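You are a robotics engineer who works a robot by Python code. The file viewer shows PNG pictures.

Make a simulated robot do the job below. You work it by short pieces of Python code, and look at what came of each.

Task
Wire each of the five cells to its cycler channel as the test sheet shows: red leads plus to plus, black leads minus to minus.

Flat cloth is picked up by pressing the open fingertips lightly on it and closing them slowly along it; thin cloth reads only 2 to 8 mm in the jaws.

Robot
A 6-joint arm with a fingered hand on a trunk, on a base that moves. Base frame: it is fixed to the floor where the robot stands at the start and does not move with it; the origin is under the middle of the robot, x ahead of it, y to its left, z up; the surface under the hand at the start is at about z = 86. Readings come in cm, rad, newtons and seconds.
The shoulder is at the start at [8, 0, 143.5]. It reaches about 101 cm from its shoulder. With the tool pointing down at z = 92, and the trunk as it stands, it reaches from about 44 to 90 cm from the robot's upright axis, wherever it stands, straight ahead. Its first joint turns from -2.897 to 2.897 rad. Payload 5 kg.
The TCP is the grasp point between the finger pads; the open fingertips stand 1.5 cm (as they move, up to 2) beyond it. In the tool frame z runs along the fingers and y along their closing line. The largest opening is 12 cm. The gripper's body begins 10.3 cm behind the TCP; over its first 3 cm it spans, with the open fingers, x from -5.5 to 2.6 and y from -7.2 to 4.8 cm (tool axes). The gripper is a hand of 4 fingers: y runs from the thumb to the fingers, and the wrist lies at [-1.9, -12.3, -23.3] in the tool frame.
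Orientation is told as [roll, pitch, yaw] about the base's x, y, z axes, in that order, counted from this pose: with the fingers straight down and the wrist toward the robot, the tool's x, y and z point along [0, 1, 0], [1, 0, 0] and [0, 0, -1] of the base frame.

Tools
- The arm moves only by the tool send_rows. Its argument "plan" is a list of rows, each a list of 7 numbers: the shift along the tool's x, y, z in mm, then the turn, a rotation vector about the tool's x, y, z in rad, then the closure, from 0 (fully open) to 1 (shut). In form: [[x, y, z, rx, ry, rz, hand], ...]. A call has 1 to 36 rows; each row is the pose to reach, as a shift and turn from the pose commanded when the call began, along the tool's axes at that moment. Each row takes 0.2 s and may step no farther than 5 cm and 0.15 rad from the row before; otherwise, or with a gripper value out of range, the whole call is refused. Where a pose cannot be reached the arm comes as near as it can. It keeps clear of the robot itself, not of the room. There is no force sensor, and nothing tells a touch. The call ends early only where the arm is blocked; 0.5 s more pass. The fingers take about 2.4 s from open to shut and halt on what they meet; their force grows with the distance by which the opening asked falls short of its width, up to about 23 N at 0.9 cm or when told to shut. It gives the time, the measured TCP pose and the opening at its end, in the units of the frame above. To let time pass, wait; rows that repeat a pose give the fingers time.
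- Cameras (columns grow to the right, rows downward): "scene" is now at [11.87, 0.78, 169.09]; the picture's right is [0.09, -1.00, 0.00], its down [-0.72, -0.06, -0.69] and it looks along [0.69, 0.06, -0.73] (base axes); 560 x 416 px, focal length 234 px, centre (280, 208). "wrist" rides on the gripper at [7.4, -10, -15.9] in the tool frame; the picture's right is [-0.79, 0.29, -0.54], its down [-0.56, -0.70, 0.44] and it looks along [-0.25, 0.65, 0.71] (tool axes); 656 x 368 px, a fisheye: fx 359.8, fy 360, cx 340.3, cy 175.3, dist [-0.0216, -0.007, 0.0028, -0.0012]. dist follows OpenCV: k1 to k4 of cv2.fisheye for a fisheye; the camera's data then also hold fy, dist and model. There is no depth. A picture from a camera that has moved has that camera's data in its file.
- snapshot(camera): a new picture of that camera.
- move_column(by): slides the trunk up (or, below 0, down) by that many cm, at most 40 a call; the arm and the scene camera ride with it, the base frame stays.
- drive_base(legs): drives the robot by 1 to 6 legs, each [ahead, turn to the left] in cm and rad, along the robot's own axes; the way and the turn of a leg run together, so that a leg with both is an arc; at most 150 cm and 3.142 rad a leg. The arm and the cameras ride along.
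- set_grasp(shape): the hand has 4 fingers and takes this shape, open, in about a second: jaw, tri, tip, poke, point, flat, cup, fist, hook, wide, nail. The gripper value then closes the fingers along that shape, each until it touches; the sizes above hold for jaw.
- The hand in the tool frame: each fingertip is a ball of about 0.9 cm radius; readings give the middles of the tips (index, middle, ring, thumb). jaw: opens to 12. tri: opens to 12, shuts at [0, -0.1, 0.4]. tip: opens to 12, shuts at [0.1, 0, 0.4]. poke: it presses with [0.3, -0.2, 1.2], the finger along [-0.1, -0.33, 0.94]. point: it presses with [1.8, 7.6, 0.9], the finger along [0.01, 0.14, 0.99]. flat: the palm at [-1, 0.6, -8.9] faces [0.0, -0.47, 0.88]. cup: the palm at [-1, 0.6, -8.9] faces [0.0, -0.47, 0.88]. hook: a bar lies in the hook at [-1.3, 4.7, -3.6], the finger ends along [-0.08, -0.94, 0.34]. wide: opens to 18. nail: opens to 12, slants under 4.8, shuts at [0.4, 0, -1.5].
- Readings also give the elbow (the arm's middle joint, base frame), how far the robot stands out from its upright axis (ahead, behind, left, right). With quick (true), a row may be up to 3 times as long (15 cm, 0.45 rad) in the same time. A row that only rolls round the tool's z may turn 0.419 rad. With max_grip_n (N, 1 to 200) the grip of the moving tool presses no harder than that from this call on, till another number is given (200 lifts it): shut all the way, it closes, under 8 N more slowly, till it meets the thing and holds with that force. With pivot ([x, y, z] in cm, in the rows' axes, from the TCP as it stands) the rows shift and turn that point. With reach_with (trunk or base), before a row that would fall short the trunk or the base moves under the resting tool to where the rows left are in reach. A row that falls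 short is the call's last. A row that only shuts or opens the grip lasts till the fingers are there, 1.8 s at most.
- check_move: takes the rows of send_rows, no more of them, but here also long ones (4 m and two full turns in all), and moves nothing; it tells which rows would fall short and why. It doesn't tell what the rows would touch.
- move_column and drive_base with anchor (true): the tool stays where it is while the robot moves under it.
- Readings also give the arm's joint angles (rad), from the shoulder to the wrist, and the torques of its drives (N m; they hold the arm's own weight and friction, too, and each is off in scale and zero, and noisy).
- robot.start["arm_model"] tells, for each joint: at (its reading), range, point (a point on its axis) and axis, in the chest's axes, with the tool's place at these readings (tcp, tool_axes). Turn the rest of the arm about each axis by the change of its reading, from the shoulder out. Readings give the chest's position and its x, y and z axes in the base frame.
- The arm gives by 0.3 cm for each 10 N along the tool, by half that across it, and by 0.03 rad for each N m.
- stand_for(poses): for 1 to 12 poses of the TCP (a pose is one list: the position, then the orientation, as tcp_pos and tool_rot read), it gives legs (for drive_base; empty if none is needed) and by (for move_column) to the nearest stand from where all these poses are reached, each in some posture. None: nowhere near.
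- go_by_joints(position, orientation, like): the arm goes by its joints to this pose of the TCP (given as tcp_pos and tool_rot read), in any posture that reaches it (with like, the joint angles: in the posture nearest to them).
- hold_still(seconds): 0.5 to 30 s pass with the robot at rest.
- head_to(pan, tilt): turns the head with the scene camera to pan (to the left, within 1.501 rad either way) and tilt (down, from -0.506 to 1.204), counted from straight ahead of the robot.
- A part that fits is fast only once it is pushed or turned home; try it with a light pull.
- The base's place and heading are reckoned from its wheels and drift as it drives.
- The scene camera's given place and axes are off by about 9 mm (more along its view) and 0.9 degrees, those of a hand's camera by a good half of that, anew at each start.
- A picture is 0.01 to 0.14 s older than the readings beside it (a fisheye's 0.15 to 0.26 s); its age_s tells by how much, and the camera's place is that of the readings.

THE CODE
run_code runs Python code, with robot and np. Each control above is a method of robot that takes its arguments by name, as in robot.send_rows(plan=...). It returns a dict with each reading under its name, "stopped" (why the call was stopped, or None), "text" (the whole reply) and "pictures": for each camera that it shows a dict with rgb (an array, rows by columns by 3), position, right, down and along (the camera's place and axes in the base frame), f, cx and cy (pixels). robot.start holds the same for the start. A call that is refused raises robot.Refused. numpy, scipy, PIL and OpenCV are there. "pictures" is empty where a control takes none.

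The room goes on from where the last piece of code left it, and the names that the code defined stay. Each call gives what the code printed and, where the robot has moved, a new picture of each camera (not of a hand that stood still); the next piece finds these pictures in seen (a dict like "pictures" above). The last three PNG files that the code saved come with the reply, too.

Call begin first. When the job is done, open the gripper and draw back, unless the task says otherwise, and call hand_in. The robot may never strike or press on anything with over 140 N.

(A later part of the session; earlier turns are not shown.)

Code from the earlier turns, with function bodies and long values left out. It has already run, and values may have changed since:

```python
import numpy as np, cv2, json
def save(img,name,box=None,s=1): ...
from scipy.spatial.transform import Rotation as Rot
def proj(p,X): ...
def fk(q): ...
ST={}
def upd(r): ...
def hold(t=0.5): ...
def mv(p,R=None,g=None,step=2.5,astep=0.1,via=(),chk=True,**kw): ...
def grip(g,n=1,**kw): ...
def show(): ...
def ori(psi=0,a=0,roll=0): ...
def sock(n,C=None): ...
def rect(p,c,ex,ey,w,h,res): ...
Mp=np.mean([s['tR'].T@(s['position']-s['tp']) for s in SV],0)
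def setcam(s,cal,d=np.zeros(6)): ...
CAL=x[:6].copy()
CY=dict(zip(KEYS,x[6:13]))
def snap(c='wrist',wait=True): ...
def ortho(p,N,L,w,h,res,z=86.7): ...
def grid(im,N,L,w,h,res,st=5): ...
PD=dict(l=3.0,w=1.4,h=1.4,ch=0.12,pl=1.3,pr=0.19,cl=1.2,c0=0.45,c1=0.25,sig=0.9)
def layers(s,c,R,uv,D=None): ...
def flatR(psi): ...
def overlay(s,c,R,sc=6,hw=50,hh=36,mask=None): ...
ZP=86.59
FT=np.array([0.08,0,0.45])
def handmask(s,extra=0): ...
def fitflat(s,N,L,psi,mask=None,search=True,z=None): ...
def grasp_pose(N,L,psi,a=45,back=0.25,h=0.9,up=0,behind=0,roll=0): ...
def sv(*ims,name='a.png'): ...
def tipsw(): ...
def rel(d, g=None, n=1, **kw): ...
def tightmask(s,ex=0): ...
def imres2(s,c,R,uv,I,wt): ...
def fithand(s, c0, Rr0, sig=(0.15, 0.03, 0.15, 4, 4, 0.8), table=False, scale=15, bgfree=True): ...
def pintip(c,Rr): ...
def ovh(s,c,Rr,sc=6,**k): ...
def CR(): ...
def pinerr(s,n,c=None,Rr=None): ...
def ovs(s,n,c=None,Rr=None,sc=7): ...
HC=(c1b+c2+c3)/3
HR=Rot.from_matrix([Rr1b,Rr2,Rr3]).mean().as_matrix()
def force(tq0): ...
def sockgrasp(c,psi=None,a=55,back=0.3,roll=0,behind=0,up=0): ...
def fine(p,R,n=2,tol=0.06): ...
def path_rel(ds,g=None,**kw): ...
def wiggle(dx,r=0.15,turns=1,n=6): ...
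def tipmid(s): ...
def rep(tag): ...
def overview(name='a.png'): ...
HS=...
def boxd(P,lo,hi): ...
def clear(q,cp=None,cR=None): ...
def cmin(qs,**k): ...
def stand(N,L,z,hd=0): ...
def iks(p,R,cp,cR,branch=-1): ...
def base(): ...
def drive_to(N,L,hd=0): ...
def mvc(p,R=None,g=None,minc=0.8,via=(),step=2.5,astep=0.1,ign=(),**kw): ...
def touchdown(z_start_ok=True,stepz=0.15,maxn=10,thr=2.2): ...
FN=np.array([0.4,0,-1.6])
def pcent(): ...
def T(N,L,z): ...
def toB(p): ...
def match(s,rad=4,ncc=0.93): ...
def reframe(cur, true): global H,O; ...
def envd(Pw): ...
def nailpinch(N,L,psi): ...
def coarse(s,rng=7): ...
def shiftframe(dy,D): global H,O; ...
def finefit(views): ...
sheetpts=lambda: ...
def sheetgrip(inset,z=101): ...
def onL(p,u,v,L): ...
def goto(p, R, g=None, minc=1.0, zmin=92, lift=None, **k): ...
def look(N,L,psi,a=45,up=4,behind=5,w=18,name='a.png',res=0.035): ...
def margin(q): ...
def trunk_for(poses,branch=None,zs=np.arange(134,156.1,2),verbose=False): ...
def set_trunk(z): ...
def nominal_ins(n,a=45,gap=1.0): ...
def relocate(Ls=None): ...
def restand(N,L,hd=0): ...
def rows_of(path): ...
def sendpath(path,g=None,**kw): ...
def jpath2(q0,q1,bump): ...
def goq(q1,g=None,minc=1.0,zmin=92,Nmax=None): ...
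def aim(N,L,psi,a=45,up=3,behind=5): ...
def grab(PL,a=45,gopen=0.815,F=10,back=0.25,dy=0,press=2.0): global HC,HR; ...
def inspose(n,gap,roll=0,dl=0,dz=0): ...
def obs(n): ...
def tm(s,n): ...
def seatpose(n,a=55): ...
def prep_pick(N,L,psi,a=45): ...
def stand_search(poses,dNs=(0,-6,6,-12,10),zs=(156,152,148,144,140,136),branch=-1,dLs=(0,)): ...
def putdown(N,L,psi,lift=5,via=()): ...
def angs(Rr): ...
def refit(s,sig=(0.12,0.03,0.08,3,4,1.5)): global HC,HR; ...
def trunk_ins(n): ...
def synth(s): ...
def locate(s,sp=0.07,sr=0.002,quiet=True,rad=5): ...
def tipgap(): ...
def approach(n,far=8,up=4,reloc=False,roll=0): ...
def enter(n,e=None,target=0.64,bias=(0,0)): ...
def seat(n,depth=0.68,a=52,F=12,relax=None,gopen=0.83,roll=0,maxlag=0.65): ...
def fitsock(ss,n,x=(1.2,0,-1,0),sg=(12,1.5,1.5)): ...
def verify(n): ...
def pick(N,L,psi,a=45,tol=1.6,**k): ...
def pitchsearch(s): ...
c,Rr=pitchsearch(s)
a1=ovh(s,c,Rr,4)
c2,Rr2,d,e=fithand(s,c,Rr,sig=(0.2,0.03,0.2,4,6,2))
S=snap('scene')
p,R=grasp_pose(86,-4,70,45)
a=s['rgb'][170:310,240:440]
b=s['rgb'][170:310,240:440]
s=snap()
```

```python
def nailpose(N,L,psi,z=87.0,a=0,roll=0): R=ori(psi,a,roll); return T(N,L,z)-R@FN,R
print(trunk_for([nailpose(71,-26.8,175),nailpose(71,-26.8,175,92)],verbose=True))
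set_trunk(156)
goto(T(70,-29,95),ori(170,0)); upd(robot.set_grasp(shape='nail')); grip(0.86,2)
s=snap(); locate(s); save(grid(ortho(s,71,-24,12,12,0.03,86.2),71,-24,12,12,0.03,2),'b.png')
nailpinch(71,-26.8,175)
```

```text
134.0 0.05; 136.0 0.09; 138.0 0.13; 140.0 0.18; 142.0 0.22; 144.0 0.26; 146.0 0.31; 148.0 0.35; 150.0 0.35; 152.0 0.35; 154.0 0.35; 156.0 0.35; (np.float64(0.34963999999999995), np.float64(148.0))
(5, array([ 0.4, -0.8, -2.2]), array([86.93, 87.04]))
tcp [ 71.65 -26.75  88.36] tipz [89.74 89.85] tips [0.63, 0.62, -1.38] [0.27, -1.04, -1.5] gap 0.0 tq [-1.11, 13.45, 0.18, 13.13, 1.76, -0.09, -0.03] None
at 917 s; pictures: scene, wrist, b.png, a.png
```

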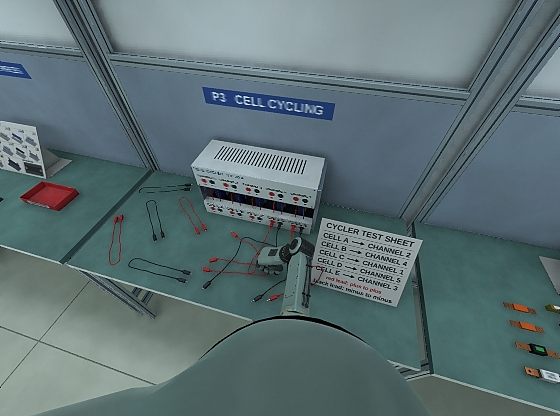

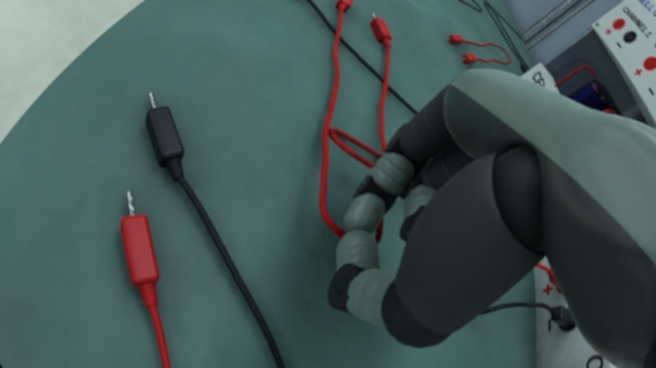

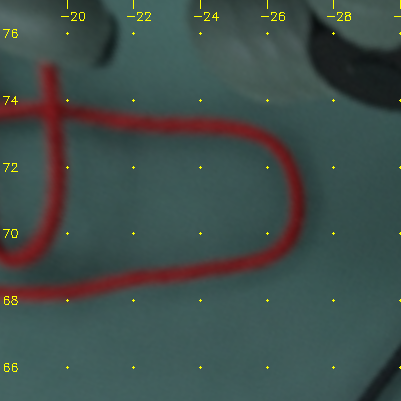

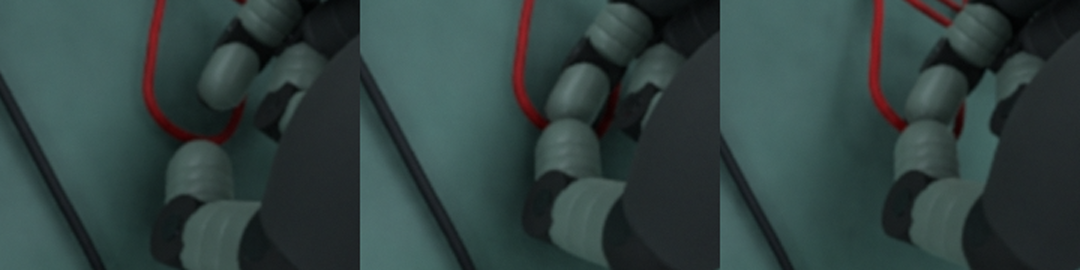

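```python
def sc_crop(box=(170,170,340,320),s=4):
    S=snap('scene'); x0,y0,x1,y1=box; return cv2.resize(S['rgb'][y0:y1,x0:x1],None,fx=s,fy=s,interpolation=cv2.INTER_CUBIC)
mvc(T(70,-25,104),ori(165,0,-12),step=0.8); hold(1); a=sc_crop(s=3.5)
mvc(T(69,-22,113),ori(160,0,-20),step=0.6); hold(1); b=sc_crop(s=3.5); sv(a,b)
```

```text
at 929 s; pictures: scene, wrist, a.png
```

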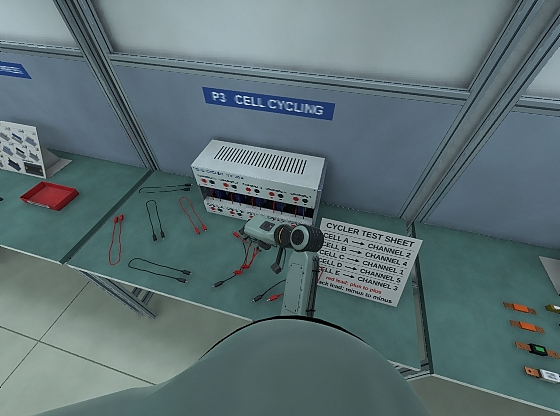

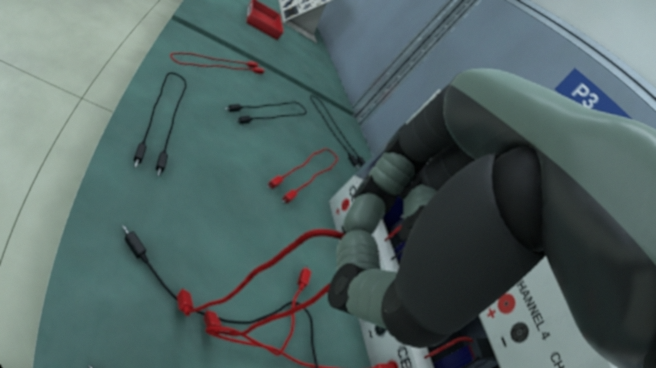

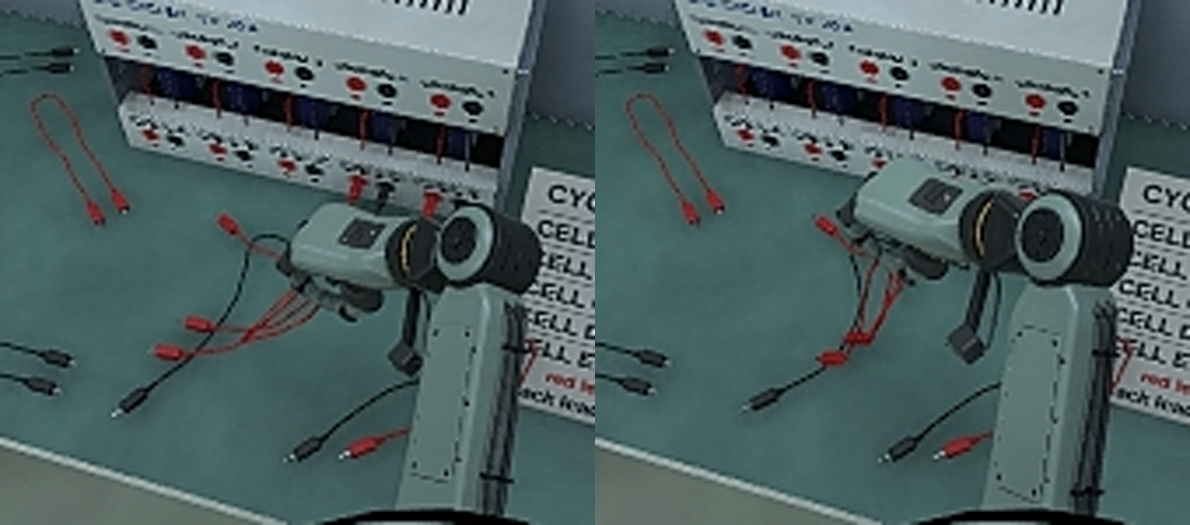

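```python
def wcrop(): s=snap(); return s['rgb'][200:368,100:400]
mvc(T(69,-20,119),ori(150,0,-22),step=0.5); hold(1); a=sc_crop((190,200,310,310),4)
mvc(T(69,-19,126),ori(150,0,-22),step=0.5); hold(1.5); b=sc_crop((190,200,310,310),4); sv(a,b)
```

```text
at 939 s; pictures: scene, wrist, a.png
```

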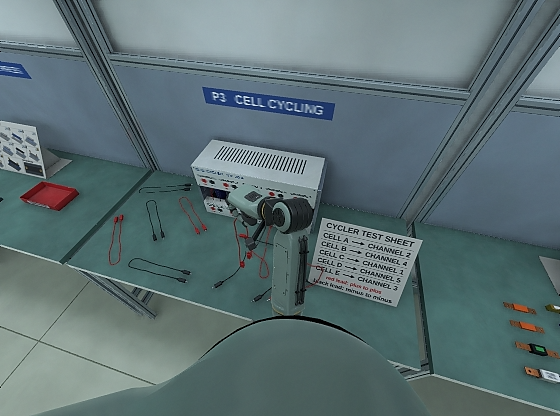

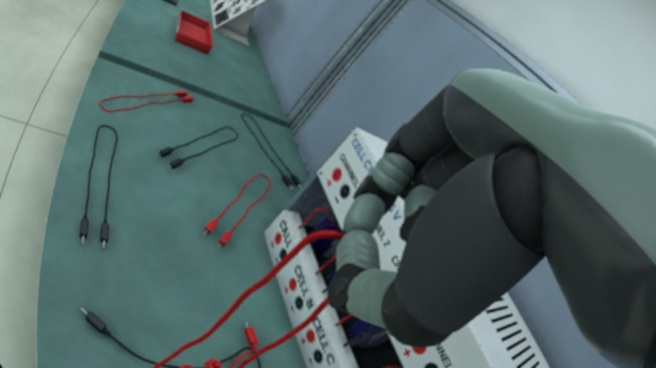

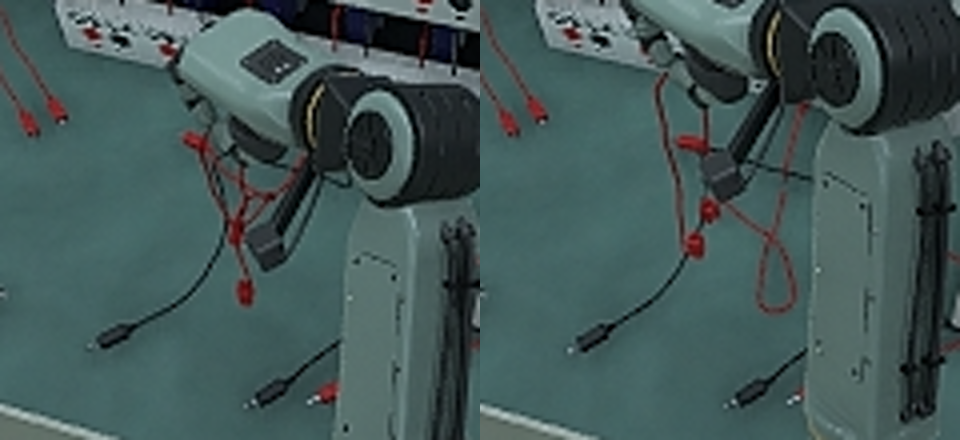

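```python
def laydown(a,b,psi,z0=121,roll=-22,tilt=0):
    a=np.array(a,float); b=np.array(b,float); d=(b-a)/np.linalg.norm(b-a); Lh=np.linalg.norm(b-a)
    goto(T(*a,z0),ori(psi,0,roll),step=1.0); hold(2.5)
    via=[(T(*(a+d*Lh*np.sin(t)),87+28.5*np.cos(t)),ori(psi,tilt*np.sin(t),roll*np.cos(t)**0.7)) for t in np.radians([0,15,30,45,60,75])]
    mvc(T(*b,86.0),ori(psi,tilt,0),via=via,step=1.0,ign=('table',)); hold(0.5)
    grip(0.8,2); rel([0,0,7],n=4)
set_trunk(150)
laydown((69,22),(70,-4),172)
upd(robot.set_grasp(shape='tri')); grip(0.8)
goto(T(68,-18,104),ori(110,15)); s=snap(); locate(s)
save(grid(ortho(s,73,0,60,42,0.055,86.4),73,0,60,42,0.055,5),'a.png')
```

```text
at 978 s; pictures: scene, wrist, a.png
```

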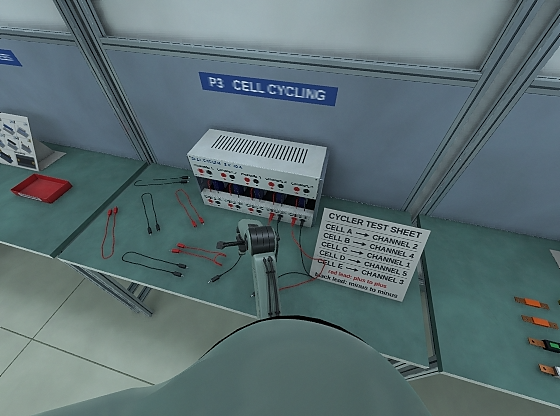

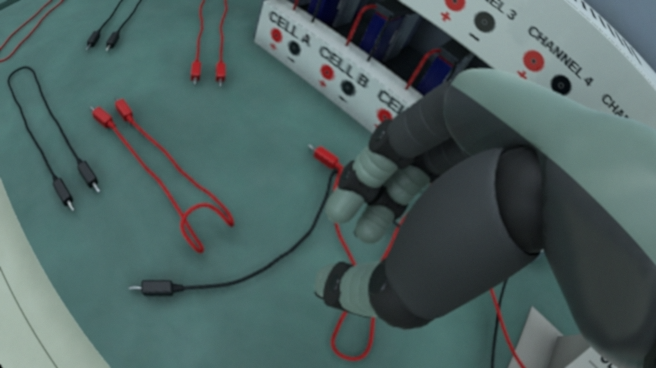

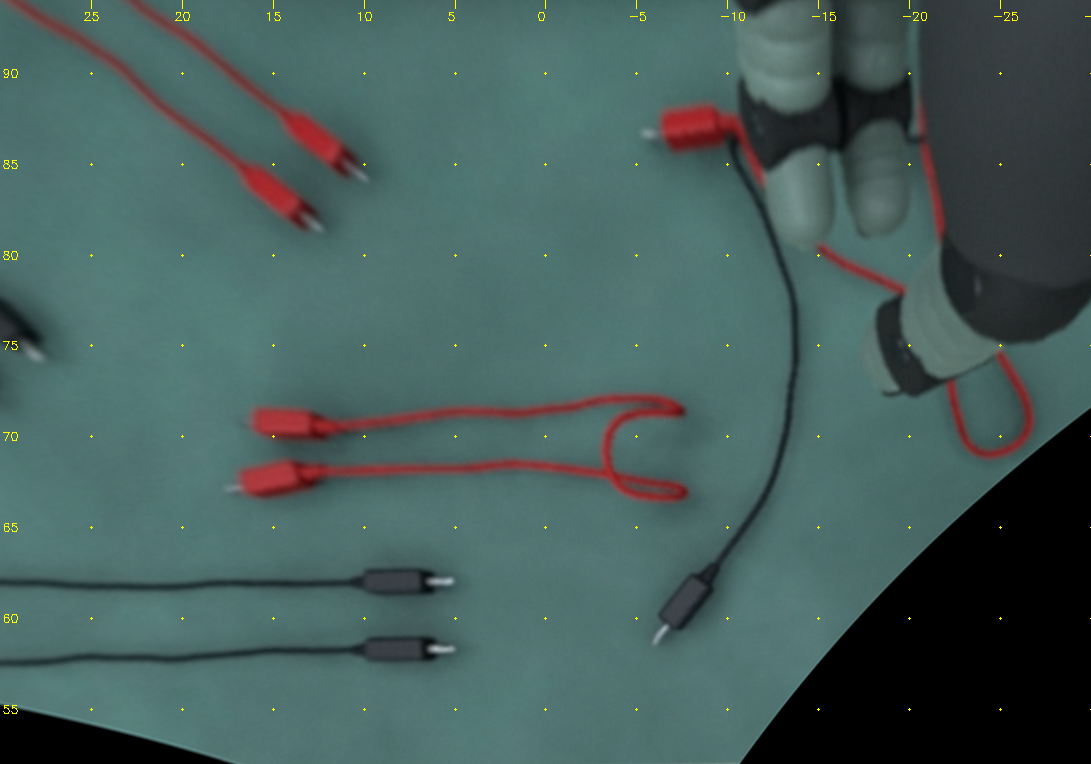

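```python
FT_TIP=np.array([0.08,0,0.45]); FT_TRI=np.array([0.02,0,0.40])
def shape(n,g=0.8):
    global FT
    if ST['r']['shape']!=n: upd(robot.set_grasp(shape=n))
    FT=FT_TRI if n=='tri' else FT_TIP; grip(g)
_hm=handmask
def handmask(s,extra=0):
    m=_hm(s,extra)
    if s['tips'][1,2]>-2:
        t=proj(s,s['p']+s['R']@s['tips'][1])[0].round().astype(int); mm=m.astype(np.uint8); cv2.line(mm,tuple(t),tuple(t+[34,-42]),1,2*(18+extra)); m=mm>0
    return m
_im2=imres2
def imres2(s,c,R,uv,I,wt):
    if s['tips'][1,2]<-2: return _im2(s,c,R,uv,I,wt)
    A,sd,sdp=layers(s,c,R,uv); bg=1-A.sum(1); x=(uv-uv.mean(0))/30; pa=A[:,3]
    t=proj(s,[c+R[:,0]*PD['l']/2,c+R[:,0]*(PD['l']/2+PD['pl'])]); dv=t[1]-t[0]; tt=(uv-t[0])@dv/np.sum(dv**2); far=((uv-t[0])@np.array([-dv[1],dv[0]])>0)*np.clip(-tt*4,0,1)
    b0=bg*(1-far); b1=bg*far
    B=np.column_stack([A,A[:,0]*x[:,0],A[:,0]*x[:,1],pa*tt,pa*tt**2,b0,b0*x[:,0],b0*x[:,1],b0*x[:,0]**2,b0*x[:,1]**2,b0*x[:,0]*x[:,1],b1,b1*tt,b1*tt**2,b1*tt**3,b1*tt**4])
    co=np.linalg.solve((B.T*wt)@B+1e-2*np.eye(B.shape[1]),(B.T*wt)@I)
    return (I-B@co)
shape('tri')
set_trunk(prep_pick(87,-8.2,97,0))
PL,s=aim(87,-8.2,97,0,up=3,behind=3.5); sv(overlay(s,T(PL[0],PL[1],ZP),flatR(PL[2]),5,70,50,handmask(s))); show()
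```

```text
pick margin 0.35 150.0
fit [86.64 -8.36 94.93] 6.1
p [85.03  5.91 90.44] rpy [-0.003, 0.002, 0.32] q [-0.51  0.5   0.    1.1  -0.3  -1.03  0.51] gap 2.41 elbow [49.13, -22.92, 116.57] base [24.71, -40.56, 0.234] chest z 150.18 t 982.9
at 983 s; pictures: scene, wrist, a.png
```

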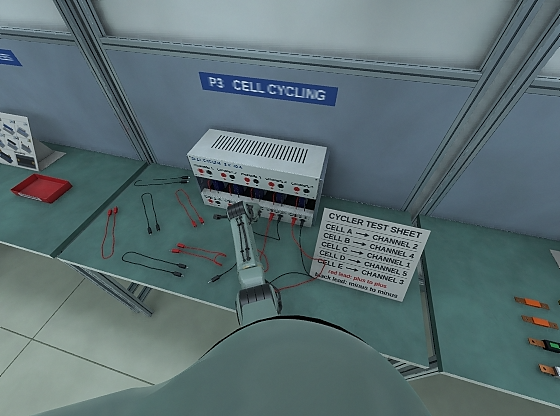

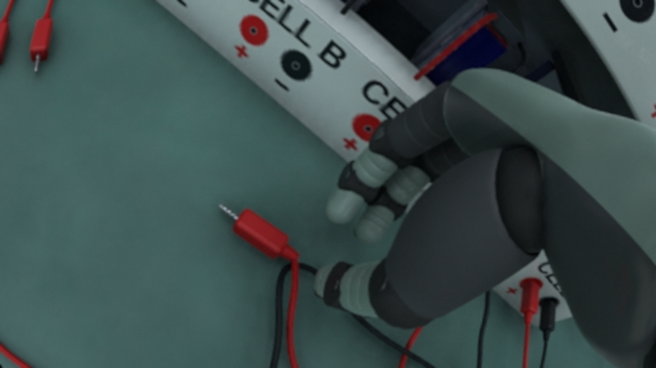

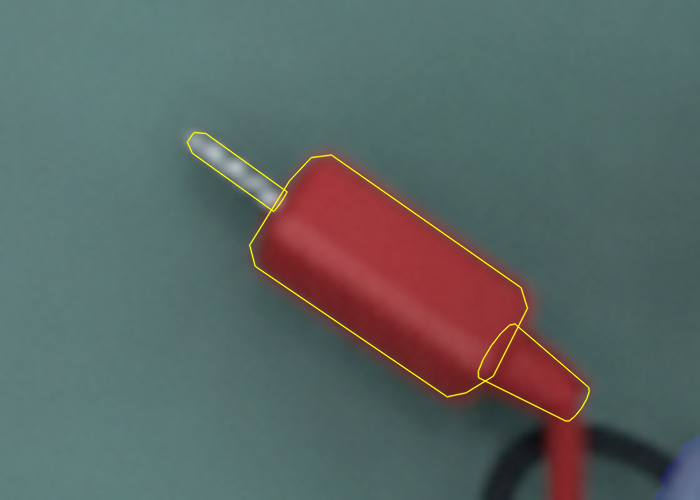

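```python
W0,H0=PD['w'],PD['h']
def set_side(b):
    global ZP
    PD['w'],PD['h']=(H0,W0) if b else (W0,H0); ZP=86.01+PD['h']/2; ST['side']=b
def aim(N,L,psi,a=45,up=3,behind=None):
    behind=(5 if a>20 else 3.5) if behind is None else behind
    s=look(N,L,psi,a,up,behind,name=None); out=[]
    set_side(False); x,e=fitflat(s,N,L,psi); out.append((e,False,x))
    set_side(True); x,e=fitflat(s,*x,search=False); out.append((e+0.1,True,x))
    print('res flat/side',round(out[0][0],2),round(out[1][0],2)); e,b,x=min(out,key=lambda o:o[0]); set_side(b); print('fit',x.round(2),'side' if b else 'flat')
    return x,s
def grab(PL,a=45,gopen=0.815,F=10,back=0.25,dy=0,press=2.0):
    global HC,HR
    off=flatR(PL[2])[:,1]*dy; tri=ST['r']['shape']=='tri'; zc=87.65 if a>20 else 87.45
    def gp(**k): p,R=grasp_pose(*PL,a,back=back,**k); return p+off,R
    grip(gopen); mv(*gp(up=2.2),step=1.5); mv(*gp(up=zc-86.65),step=0.6); hold(0.5)
    e=gp(up=1.0)[0]-ST['p']; e[2]=0
    if np.linalg.norm(e)>0.15: rel(e*0.7)
    tq=np.array(ST['r']['joint torques']); k=0
    for i in range(7):
        rel([0,0,-0.13]); Fz=-force(tq)[2]; tz=tipsw()[[0,3],2]
        if Fz>press and tz.mean()<zc: break
        if Fz>7: print('early contact'); break
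    print('down',i,round(Fz,1),tipsw()[[0,1,3],2].round(2))
    grip(1.0,3,max_grip_n=F); s1=snap()
    c0=s1['R'].T@(T(PL[0],PL[1],ZP)-s1['p']); c0[1]=s1['tips'][[0,3],1].mean()+0.07; Rr0=s1['R'].T@flatR(PL[2])
    c1,Rr1,d,e1=fithand(s1,c0,Rr0,sig=(0.3,0.08,0.06,2,0.5,3))
    rel([0,0,2.5],n=4); s2=snap(); c2,Rr2,d2,e2=fithand(s2,c1,Rr1,sig=(0.15,0.03,0.1,2,2,1.2))
    HC,HR=c2,Rr2
    print('tips',s2['tips'][[0,1,3] if tri else [0,3]].tolist()); print('angs',angs(Rr1),angs(Rr2),'res',round(e1,1),round(e2,1),'c',c1.round(2),c2.round(2),'tip',pintip(c2,Rr2).round(2))
    return [ovh(s1,c1,Rr1,4,hh=45),ovh(s2,c2,Rr2,4,hh=45)]
PL,s=aim(*PL,0); im=overlay(s,T(PL[0],PL[1],ZP),flatR(PL[2]),4,hh=45)
sv(im,*grab(PL,0,back=0.15,F=12))
```

```text
res flat/side 6.76 9.44
fit [86.61 -8.35 95.13] flat
down 4 3.5 [87.05 87.   87.21]
tips [[1.13, 1.27, 0.47], [-1.14, 1.2, 0.46], [0.01, -1.49, 0.4]]
angs [2.7 1.5] [0.1 6.3] res 8.1 6.8 c [ 0.34 -0.04  0.9 ] [ 0.3  -0.08  0.84] tip [ 3.14 -0.09  1.15]
at 994 s; pictures: scene, wrist, a.png
```

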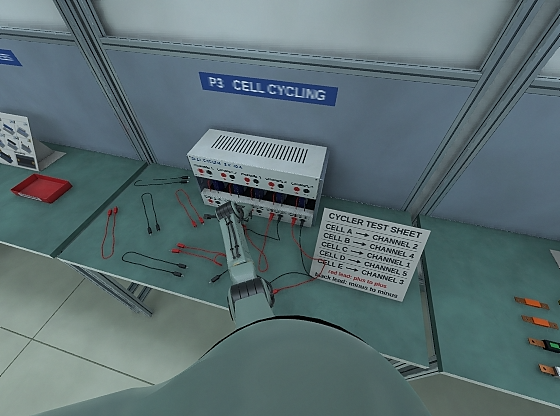

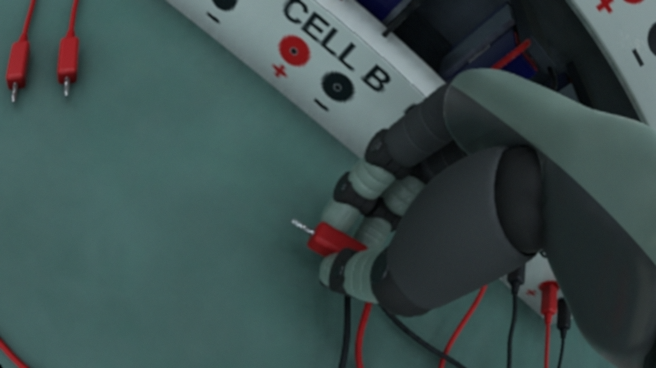

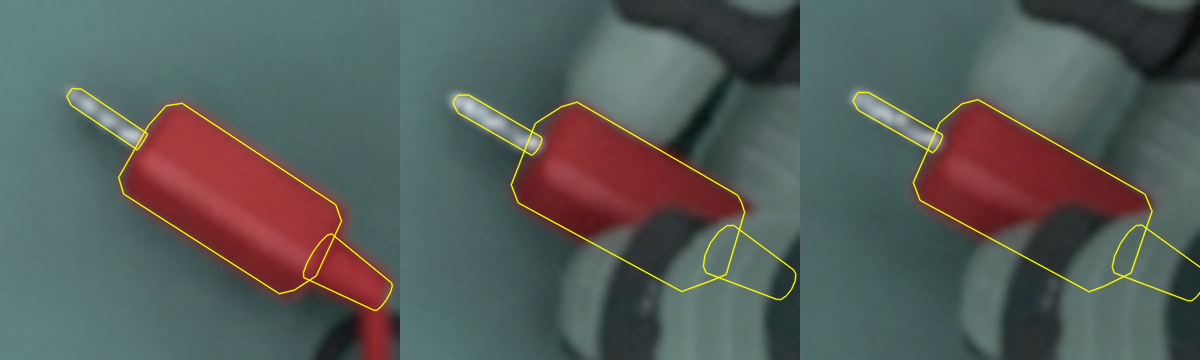

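```python
sA=snap()
HC=np.array([0.34,-0.04,0.92]); HR=Rot.from_rotvec([0,0,-np.radians(2.0)]).as_matrix()@np.diag([1,-1,-1.])
c,Rr,d,e=fithand(sA,HC,HR,sig=(0.15,0.04,0.05,2,0.7,1.2),scale=40); HC,HR=c,Rr; print(angs(HR),HC.round(2),pintip(HC,HR).round(2))
rel([0,0,5],n=4); goto(T(82,-18,100),ori(60,5,-8),step=1.2); goto(T(82,-29,109),ori(25,8,-15),step=1.2); hold(1); sB=snap()
c,Rr,d,e=fithand(sB,HC,HR,sig=(0.15,0.04,0.08,2,2,1.2),scale=40); print(angs(Rr),c.round(2),pintip(c,Rr).round(2),sB['tips'].tolist())
hold(5); sC=snap(); show()
sv(*[ovh(s_,HC,HR,4,hh=45) for s_ in (sA,sB,sC)])
```

```text
[3.3 0.7] [ 0.34 -0.05  0.91] [ 3.19 -0.21  0.95]
[2.2 0.6] [ 0.32 -0.05  0.9 ] [ 3.17 -0.16  0.93] [[1.13, 1.27, 0.47], [-1.08, 1.24, 0.39], [-3.27, -0.45, -7.78], [0.01, -1.49, 0.4]]
p [ 82.97 -11.63 108.97] rpy [0.133, -0.268, -0.929] q [-0.58  0.44  0.    1.62 -1.   -1.89  1.35] gap 0.65 elbow [46.1, -23.39, 115.26] base [24.71, -40.56, 0.234] chest z 150.26 t 1007.6
at 1008 s; pictures: scene, wrist, a.png
```

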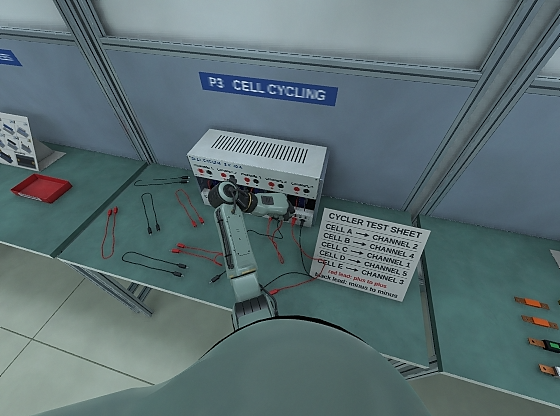

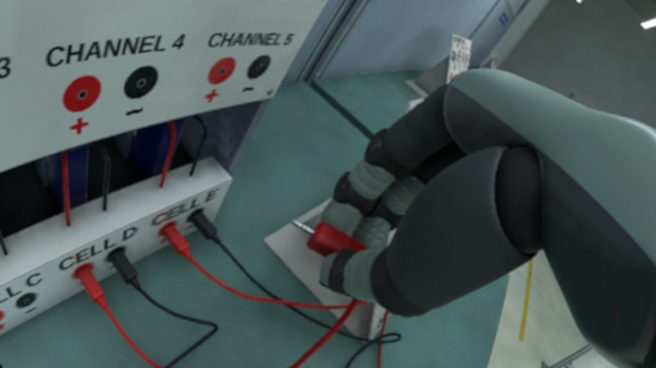

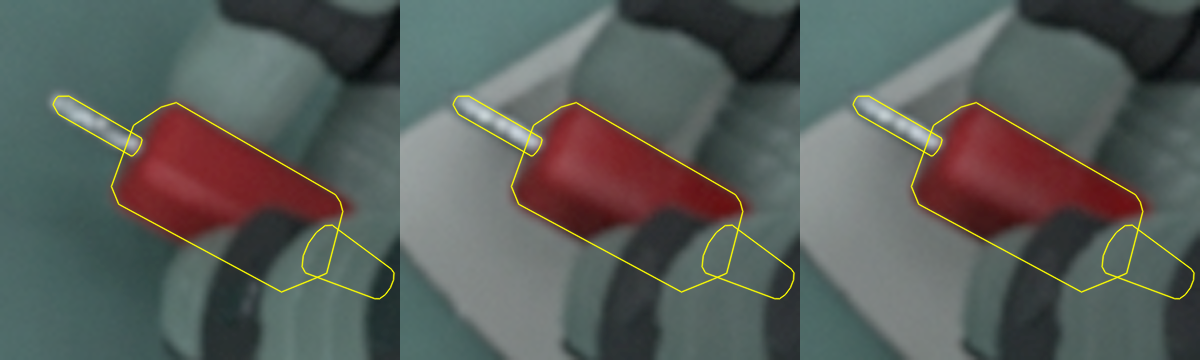

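```python
HC,HR=(HC+c)/2,Rot.from_matrix([HR,Rr]).mean().as_matrix()
def inspose(n,gap,roll=0,dl=0,dz=0,beta=0):
    ax=HR[:,0]; y=np.array([0,-1.,0]); y=y-ax*(ax@y); y/=np.linalg.norm(y); Rr=np.array([ax,y,np.cross(ax,y)]).T
    R=CR()@Rot.from_euler('y',-np.radians(beta)).as_matrix()@Rot.from_euler('x',np.radians(roll)).as_matrix()@Rr.T
    return sock(n)+CR()@np.array([-gap,dl,dz])-R@pintip(HC,HR),R
def clear(q,cp=None,cR=None):
    cp=ST['cp'] if cp is None else cp; cR=ST['cR'] if cR is None else cR
    p,R,pts,_=fk(q); p=cR@p+cp; R=cR@R; pts=pts@cR.T+cp
    hs=HS.copy()
    if ST['r']['shape']=='tri': hs[:3,0]=[1.15,1.2,1.3]
    P=np.vstack([hs[:,:3]@R.T+p]+[pts[2]+(pts[4]-pts[2])*t for t in np.linspace(0,0.9,7)]+[pts[1]+(pts[2]-pts[1])*t for t in (0.5,0.75,0.95)])
    r=np.r_[hs[:,3],[6.5,5.5,5,5,5,5,5],[6.5]*3]
    d=envd(P); o={}
    for k,v in d.items():
        v=v-r
        if k in('table','cycler'): v[[0,10]]+=3; v[[1,11]]+=0.5
        if k=='cycler': v[[1,2,3,4,13,14,15,16]]+=0.6
        o[k]=(round(float(v.min()),1),int(v.argmin()))
    return o
for ro in (0,-8,-15):
    ps=[inspose('5+',g,ro,beta=5) for g in (9,-0.7)]; m,z=trunk_for(ps); print(ro,round(m,2),z, None if z is None else clear(iks(*ps[1],np.r_[ST['cp'][:2],z],ST['cR']),cp=np.r_[ST['cp'][:2],z]))
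```

```text
0 -9 None None
-8 -9 None None
-15 -9 None None
at 1008 s; pictures: none, as the robot has not moved
```

```python
b=base()
for dN,dL in [(0,0),(0,15),(-6,15),(0,28),(-6,28)]:
  for ro in (0,-12,-25):
    out=[]
    for z in (156,150,144):
        cp=T(b[0]+dN,b[1]+dL,z); qs=[iks(*inspose('5+',g,ro,beta=5),cp,ST['cR']) for g in (9,-0.7)]
        out.append([None if q is None else (round(float(q[3]),1),round(float(q[5]),2)) for q in qs])
    print(dN,dL,ro,out)
for ro in (0,-12,-25):
    cp=T(b[0],b[1]+28,156); q=iks(*inspose('5+',-0.7,ro,beta=5),cp,ST['cR']); print(ro,None if q is None else clear(q,cp=cp))
```

```text
0 0 0 [[None, (0.7, -1.8)], [None, (0.9, -1.93)], [None, None]]
0 0 -12 [[None, None], [None, (0.6, -1.88)], [None, (0.7, -1.99)]]
0 0 -25 [[None, None], [None, None], [None, None]]
0 15 0 [[(1.5, -1.97), (1.0, -1.79)], [None, (1.1, -1.91)], [None, (1.2, -2.0)]]
0 15 -12 [[(1.4, -1.95), (0.9, -1.77)], [None, (1.0, -1.87)], [None, (1.1, -1.96)]]
0 15 -25 [[(1.2, -1.93), (0.5, -1.74)], [(1.4, -2.0), (0.8, -1.84)], [None, (1.0, -1.92)]]
-6 15 0 [[(1.2, -1.87), (0.5, -1.56)], [(1.3, -1.98), (0.7, -1.72)], [None, (0.8, -1.84)]]
-6 15 -12 [[(1.1, -1.85), None], [(1.2, -1.94), (0.4, -1.66)], [None, (0.7, -1.79)]]
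-6 15 -25 [[(0.9, -1.83), None], [(1.1, -1.91), None], [(1.2, -1.97), None]]
0 28 0 [[(1.6, -1.85), (1.1, -1.69)], [(1.6, -1.96), (1.2, -1.81)], [None, (1.3, -1.91)]]
0 28 -12 [[(1.5, -1.8), (1.0, -1.66)], [(1.6, -1.89), (1.1, -1.76)], [(1.7, -1.98), (1.2, -1.85)]]
0 28 -25 [[(1.4, -1.76), (0.8, -1.64)], [(1.5, -1.83), (1.0, -1.72)], [(1.6, -1.89), (1.1, -1.79)]]
-6 28 0 [[(1.3, -1.76), (0.6, -1.5)], [(1.4, -1.88), (0.8, -1.65)], [(1.4, -1.98), (0.9, -1.76)]]
-6 28 -12 [[(1.2, -1.72), (0.4, -1.45)], [(1.3, -1.82), (0.7, -1.61)], [(1.4, -1.9), (0.8, -1.72)]]
-6 28 -25 [[(1.1, -1.69), None], [(1.2, -1.77), (0.4, -1.56)], [(1.3, -1.83), (0.7, -1.67)]]
0 {'cycler': (1.2, 2), 'sheet': (9.5, 6), 'wall': (15.7, 21), 'table': (24.9, 1)}
-12 {'cycler': (1.2, 12), 'sheet': (10.8, 6), 'wall': (15.5, 21), 'table': (24.5, 11)}
-25 {'cycler': (1.1, 20), 'sheet': (12.2, 6), 'wall': (15.3, 21), 'table': (23.7, 11)}
at 1008 s; pictures: none, as the robot has not moved
```

```python
def drive_anch(N,L,hd=0):
    b=base(); d=np.array([N,L])-b[:2]; dist=np.linalg.norm(d); an=np.arctan2(d[1],d[0])
    if abs(an)>1.75: an-=np.sign(an)*np.pi; dist=-dist
    for leg in ([0,an-b[2]],[dist,0],None):
        if leg is None: leg=[0,hd-base()[2]]
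        r=upd(robot.drive_base(legs=[[float(leg[0]),float(leg[1])]],anchor=True)); print(np.round(leg,2),r['stopped'],base().round(2),toB(ST['p']).round(1))
        if r['stopped']: raise RuntimeError(r['stopped'])
goto(T(78,-22,102),ori(65,20,-5),step=1.5); set_trunk(155)
drive_anch(17,-13)
upd(robot.head_to(pan=0,tilt=0.9))
V=[snap()]; bst=coarse(V[0],4); print(bst); shiftframe(*bst[1:])
goto(T(80,-22,108),ori(35,25,-5),step=1.5); V.append(snap()); finefit(V); sv(ovh(V[-1],HC,HR,4,hh=45))
```

```text
[0.   1.59] None [ 18.74 -45.34   1.64] [ 77.6 -20.8 102.2]
[32.38  0.  ] None [ 16.4  -13.48   1.65] [ 77.7 -21.  102. ]
[ 0.   -1.65] None [ 1.640e+01 -1.349e+01  1.000e-02] [ 77.7 -20.6 102. ]
(np.float32(600.0), np.float64(-0.049999999999999996), array([-1.2 , -0.15,  0.  ]))
[28, 34] [ 0.564 -0.227  0.005  0.047] 0.19
[25, 36] [ 0.001 -0.002  0.006  0.   ] 0.14
[25, 36] [ 0.001  0.     0.006 -0.   ] 0.14
base [ 1.708e+01 -1.348e+01  1.000e-02]
at 1049 s; pictures: scene, wrist, a.png
```

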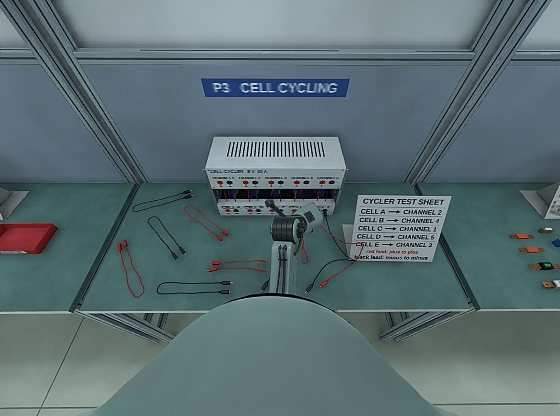

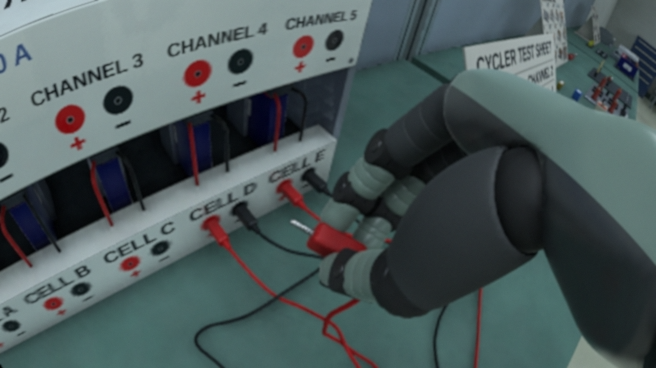

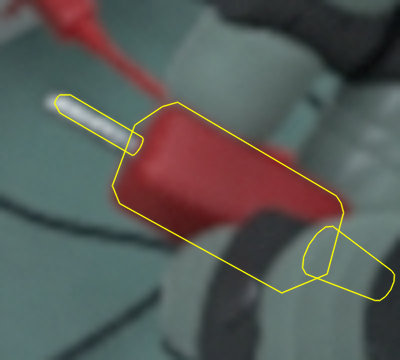

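```python
def refit3(s,sig=(0.12,0.03,0.12,2,3,0.7)):
    global HC,HR
    c,Rr,d,e=fithand(s,HC,HR,sig=sig,scale=30); HC,HR=c,Rr; print('refit',angs(Rr),'c',c.round(2),'tip',pintip(c,Rr).round(2),'res',round(e,1),s['tips'][[0,1,3],1]); return d,e
refit3(V[-1])
def approach3(n,roll=-5,beta=4,far=9):
    ps=[inspose(n,g,roll,beta=beta) for g in (far,-0.7)]; m,z=trunk_for(ps+[seatpose(n,52)]); print('margin',round(m,2),z); set_trunk(z)
    goto(*inspose(n,far,roll,beta=beta),step=1.5); s=snap(); refit3(s); im=ovh(s,HC,HR,4,hh=45)
    mvc(*inspose(n,far-1,roll,beta=beta)); s=snap(); locate(s,quiet=False); e,ang=pinerr(s,n); print('err',e.round(2),ang.round(1))
    return s,im
s,im=approach3('5+'); sv(im)
```

```text
refit [2.1 3.8] c [ 0.35 -0.05  0.87] tip [ 3.2  -0.15  1.06] res 8.8 [ 1.27  1.3  -1.51]
margin 0.26 156.0
refit [1.6 1.1] c [ 0.27 -0.07  1.02] tip [ 3.13 -0.15  1.07] res 9.5 [ 1.15  1.3  -1.63]
loc 17 [ 0.11  0.06 -0.01] [ 1.  -3.1 -0.3] rms 0.19
err [-7.81  0.01  0.11] [-0.   4.5]
at 1054 s; pictures: scene, wrist, a.png
```

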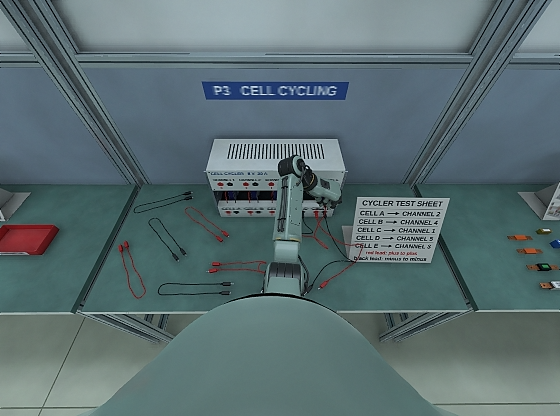

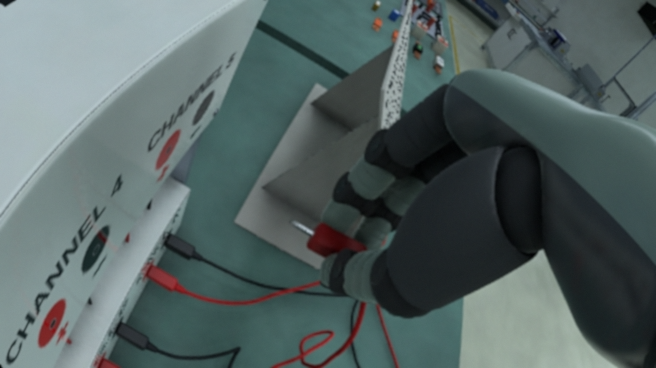

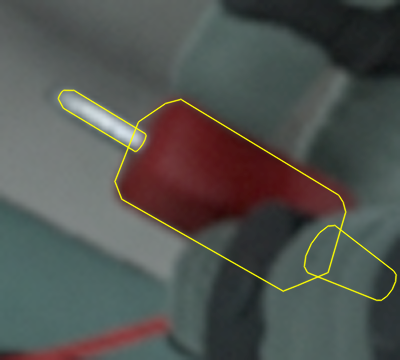

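```python
def rawerr(s,n):
    s2=dict(s); setcam(s2,CAL); return pinerr(s2,n)[0]
def enter3(n,e,target=0.62,r0=0.12):
    path_rel([[1.0,-e[1],-e[2]],[-6.3-e[0],-e[1],-e[2]]]); s=snap(); k=locate(s,quiet=False); e=pinerr(s,n)[0]; bias=e-rawerr(s,n); print('mid',e.round(2),'bias',bias.round(2))
    dx=-0.45-e[0]; path_rel([[dx*t,-e[1]*0.6,-e[2]*0.6] for t in np.linspace(0,1,8)[1:]])
    s=snap(); e=rawerr(s,n)+bias*0.7; print('pre',e.round(2)); ims=[s['rgb'][130:300,200:420]]
    if np.hypot(e[1],e[2])>0.12: path_rel([[0,-e[1]*0.5,-e[2]*0.5]])
    cmd=-0.45; off=cmd-e[0]; tq=np.array(ST['r']['joint torques']); ok=False
    for i in range(6):
        dx=0.3 if cmd<0.3 else 0.25
        if cmd<-0.2: dx=0.05-cmd; path_rel([[dx/2,0,0],[dx,0,0]])
        else: wiggle(dx,r=r0)
        cmd+=dx; s=snap(); e=rawerr(s,n)+bias*0.7; e[0]+=off*0.5; F=force(tq); print('cmd %.2f'%cmd,e.round(2),F.round(0),s['tips'][[0,1,3],:2].tolist())
        if e[0]>=target: ok=True; break
        if cmd-e[0]>0.42 or tipgap()<2.3 or cmd>0.8: ok=e[0]>0.5; break
    ims.append(s['rgb'][130:300,200:420]); ST['lag']=cmd-e[0]; ST['depth']=e[0]
    return ok,[cv2.resize(i,None,fx=2.5,fy=2.5,interpolation=cv2.INTER_CUBIC) for i in ims]
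ok,ims=enter3('5+',pinerr(s,'5+')[0]); print(ok); sv(*ims)
```

```text
loc 18 [ 0.1   0.01 -0.05] [ 2.9 -2.4 -0.2] rms 0.21
mid [-6.42  0.03 -0.19] bias [ 0.1   0.01 -0.04]
pre [-0.51  0.05  0.04]
cmd 0.05 [-0.02  0.06  0.16] [ 1. -1. -2.] [[1.07, 1.17], [-1.21, 1.3], [0.04, -1.63]]
cmd 0.35 [0.28 0.04 0.12] [ 3. -1. -1.] [[1.14, 1.21], [-1.21, 1.3], [0.04, -1.63]]
cmd 0.60 [0.53 0.04 0.07] [ 2. -1. -1.] [[1.14, 1.21], [-1.21, 1.3], [-0.03, -1.69]]
cmd 0.85 [ 0.76 -0.13  0.11] [ 6. -0. -2.] [[1.16, 1.22], [-1.03, 1.3], [-0.13, -1.56]]
True
at 1065 s; pictures: scene, wrist, a.png
```

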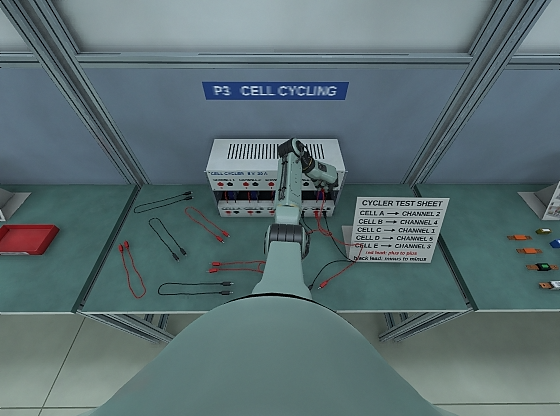

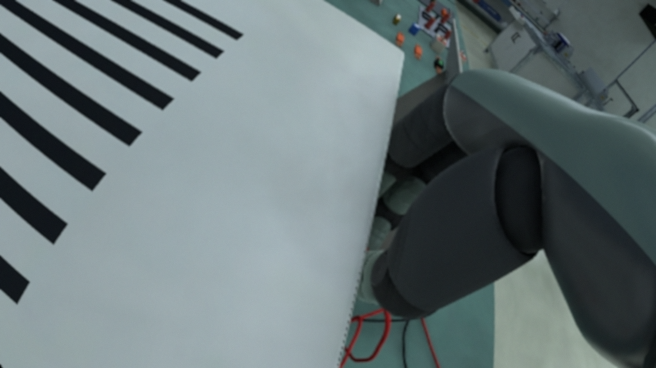

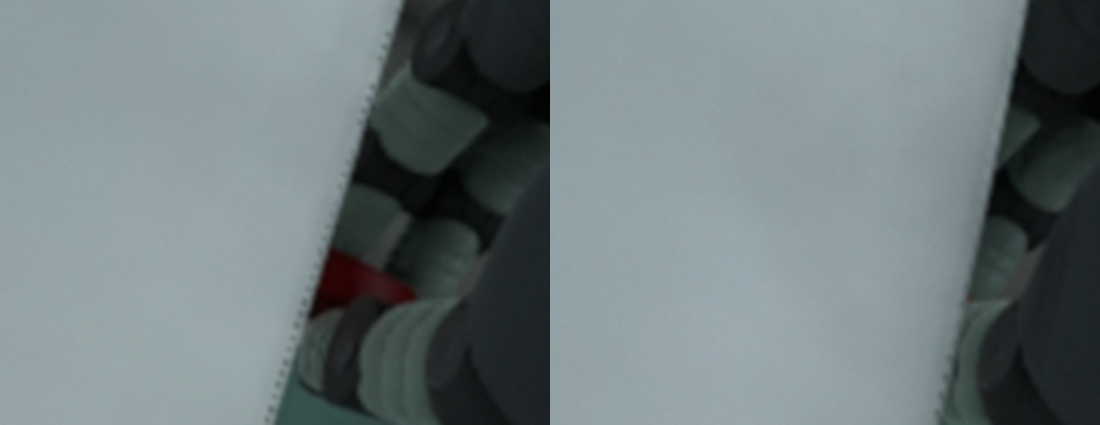

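```python
def release3(n,a=52,roll=0):
    if ST['lag']>0.05: path_rel([[-ST['lag'],0,0]])
    ST['lag']=0; grip(0.82,2); path_rel([[-0.1,0,0.8],[-0.3,0,1.8],[-1.5,0,2.8],[-3,0,3]]); shape('tip',0.83)
    R=ori(np.degrees(CY['yaw']),a,roll); P=sock(n)+CR()@np.array([-6.5,1.2,2.2])-R@FT
    mvc(P,R,step=1.0); s=snap(); locate(s)
    x,(c,Rp)=fitsock([s],n,(0.7,0,-4,0),sg=(20,5,2)); print('in socket',x.round(2)); return x,c,overlay(s,c,Rp,5,55,35)
x,c,im=release3('5+'); sv(im)
```

```text
in socket [ 0.76 -2.95 -5.4   1.27]
at 1075 s; pictures: scene, wrist, a.png
```

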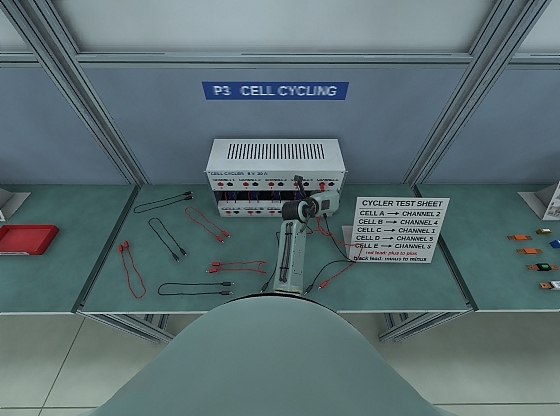

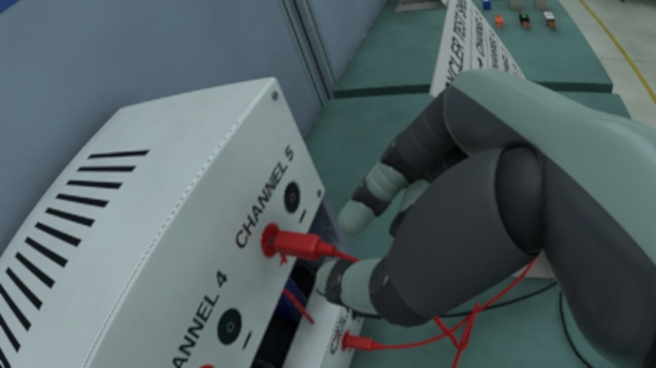

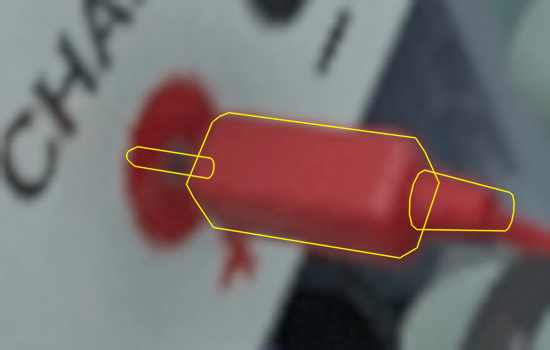

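```python
def seat(n,depth=0.68,a=52,F=12,relax=None,gopen=0.83,roll=0,maxlag=0.65,droop=0.03,above=False):
    relax=max(ST.get('lag',0),0) if relax is None else relax
    if relax>0.05: path_rel([[-relax,0,0]])
    ST['lag']=0
    R=ori(np.degrees(CY['yaw']),a,roll); tgt=np.array([depth-PD['pl']-PD['l']/2-0.35,0,-droop]); P=sock(n)+CR()@tgt-R@FT
    if above: mv(P+CR()@np.array([-1.0,0,2.0]),R,g=gopen,step=1.0); ims=[]
    else: grip(gopen,2); s=snap(); locate(s); ims=[ovs(s,n,sc=3)]
    tq=np.array(ST['r']['joint torques'])
    mv(P,R,step=0.5,astep=0.06)
    for i in range(2):
        s=snap(); locate(s); e=CR().T@(P-s['p'])
        if np.hypot(e[1],e[2])<0.12: break
        path_rel([e*0.7])
    if above: ims=[ovs(s,n,sc=3)]
    t0=CR().T@(s['p']+s['R']@FT-sock(n)); print('regrip at',t0.round(2),force(tq).round(0)); tq=np.array(ST['r']['joint torques'])
    grip(1.0,3,max_grip_n=F)
    if tipgap()<2.1: print('no plug in the pinch',tipgap()); return False,ims
    path_rel([[0,-t0[1]*0.5,0.05-t0[2]]]); cmd=t0[0]; prev=[]; ok=False; log=[]
    for i in range(10):
        dx=0.3 if i<2 else 0.2
        if prev and cmd-prev[-1]>maxlag: dx=0.0
        wiggle(dx,r=0.15); cmd+=dx; s=snap(); locate(s); t=CR().T@(s['p']+s['R']@FT-sock(n)); prev.append(t[0])
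        log.append(f"{t[0]:.2f}/{cmd-t[0]:.2f}/{force(tq)[0]:.0f}N")
        if np.hypot(t[1],t[2]-0.03)>0.14: path_rel([[0,-t[1]*0.6,(0.03-t[2])*0.6]])
        adv=t[0]-t0[0]-(1.29-depth)
        if adv>0.15 and cmd-t[0]>0.45 and len(prev)>1 and prev[-1]-prev[-2]<0.1 or adv>0.7: ok=True; break
        if abs(s['tips'][0,0]-s['tips'][3,0])>0.9: print('shear'); break
    print(' '.join(log),t.round(2),s['tips'][[0,3],:2].tolist())
    ims.append(ovs(s,n,sc=3))
    path_rel([[-(cmd-t[0])+0.05,0,0]]); grip(gopen,2); s=snap(); locate(s); ims.append(ovs(s,n,sc=3))
    return ok,ims
ok,ims=seat('5+',0.72,droop=0.2,above=True); print(ok); sv(*ims,verify('5+'))
```

```text
regrip at [-2.44 -0.09 -0.27] [ 2. -1. -1.]
-2.38/0.24/-1N -2.33/0.49/7N -2.20/0.56/9N -2.01/0.57/5N -1.77/0.53/9N -1.66/0.62/5N -1.31/0.47/3N -1.18/0.54/9N -1.16/0.71/8N [-1.16 -0.12  0.06] [[0.16, 1.28], [0.06, -1.4]]
True
seated 5+ [ 1.11 -0.99  0.89  1.69]
at 1105 s; pictures: scene, wrist, a.png
```

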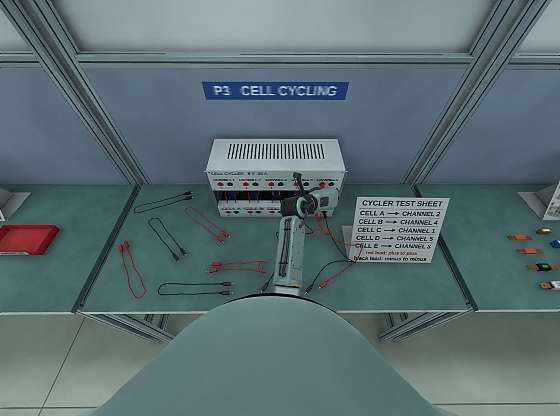

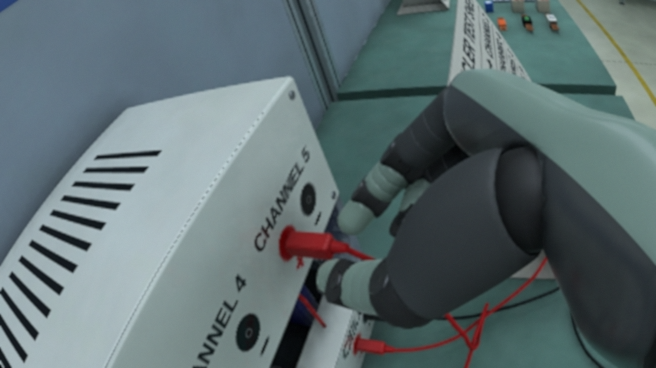

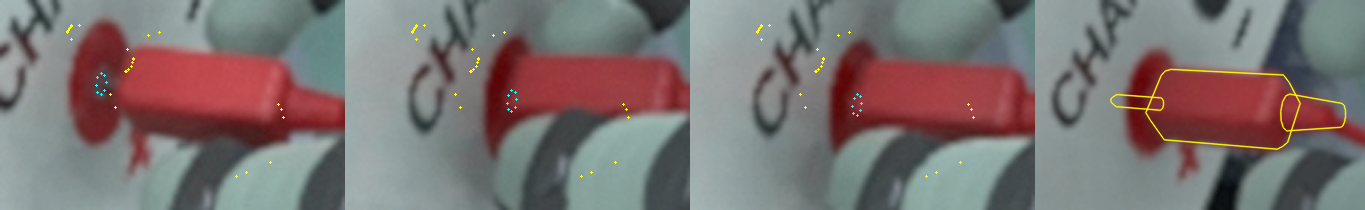

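```python
def edgeview(n,a=14):
    R=ori(np.degrees(CY['yaw']),a); cam=Mp+CAL[:3]; P=sock(n)+CR()@np.array([0,1.0,3.0])-R@FT
    P=P+CR()[:,0]*(-1.2-(CR().T@(P+R@cam-sock(n)))[0]); mvc(P,R,step=1.2); s=snap(); locate(s)
    return s
def siderect(s,n,res=0.02):
    # picture on the plane through the plug's axis that faces the camera; ticks mark the panel and a seated plug's rear end
    ax=-CR()[:,0]; v=s['position']-sock(n); ey=np.cross(ax,v); ey/=np.linalg.norm(ey)
    im=rect(s,sock(n)+ax*2,ax,ey,6,3.6,res)[0]; im=(255*np.clip(im/190.,0,1)**0.8).astype(np.uint8)
    for d in (0,PD['l']): x=int((d+1)/res); cv2.line(im,(x,0),(x,22),(255,255,0),1); cv2.line(im,(x,im.shape[0]-22),(x,im.shape[0]),(255,255,0),1)
    return im
path_rel([[-1,0,1.5]]); s=edgeview('5+'); print(fitsock([s],'5+')[0].round(2))
sv(siderect(s,'5+',0.0125),siderect(s,'E+',0.0125))
```

```text
[1.17 5.02 0.1  0.56]
at 1108 s; pictures: scene, wrist, a.png
```

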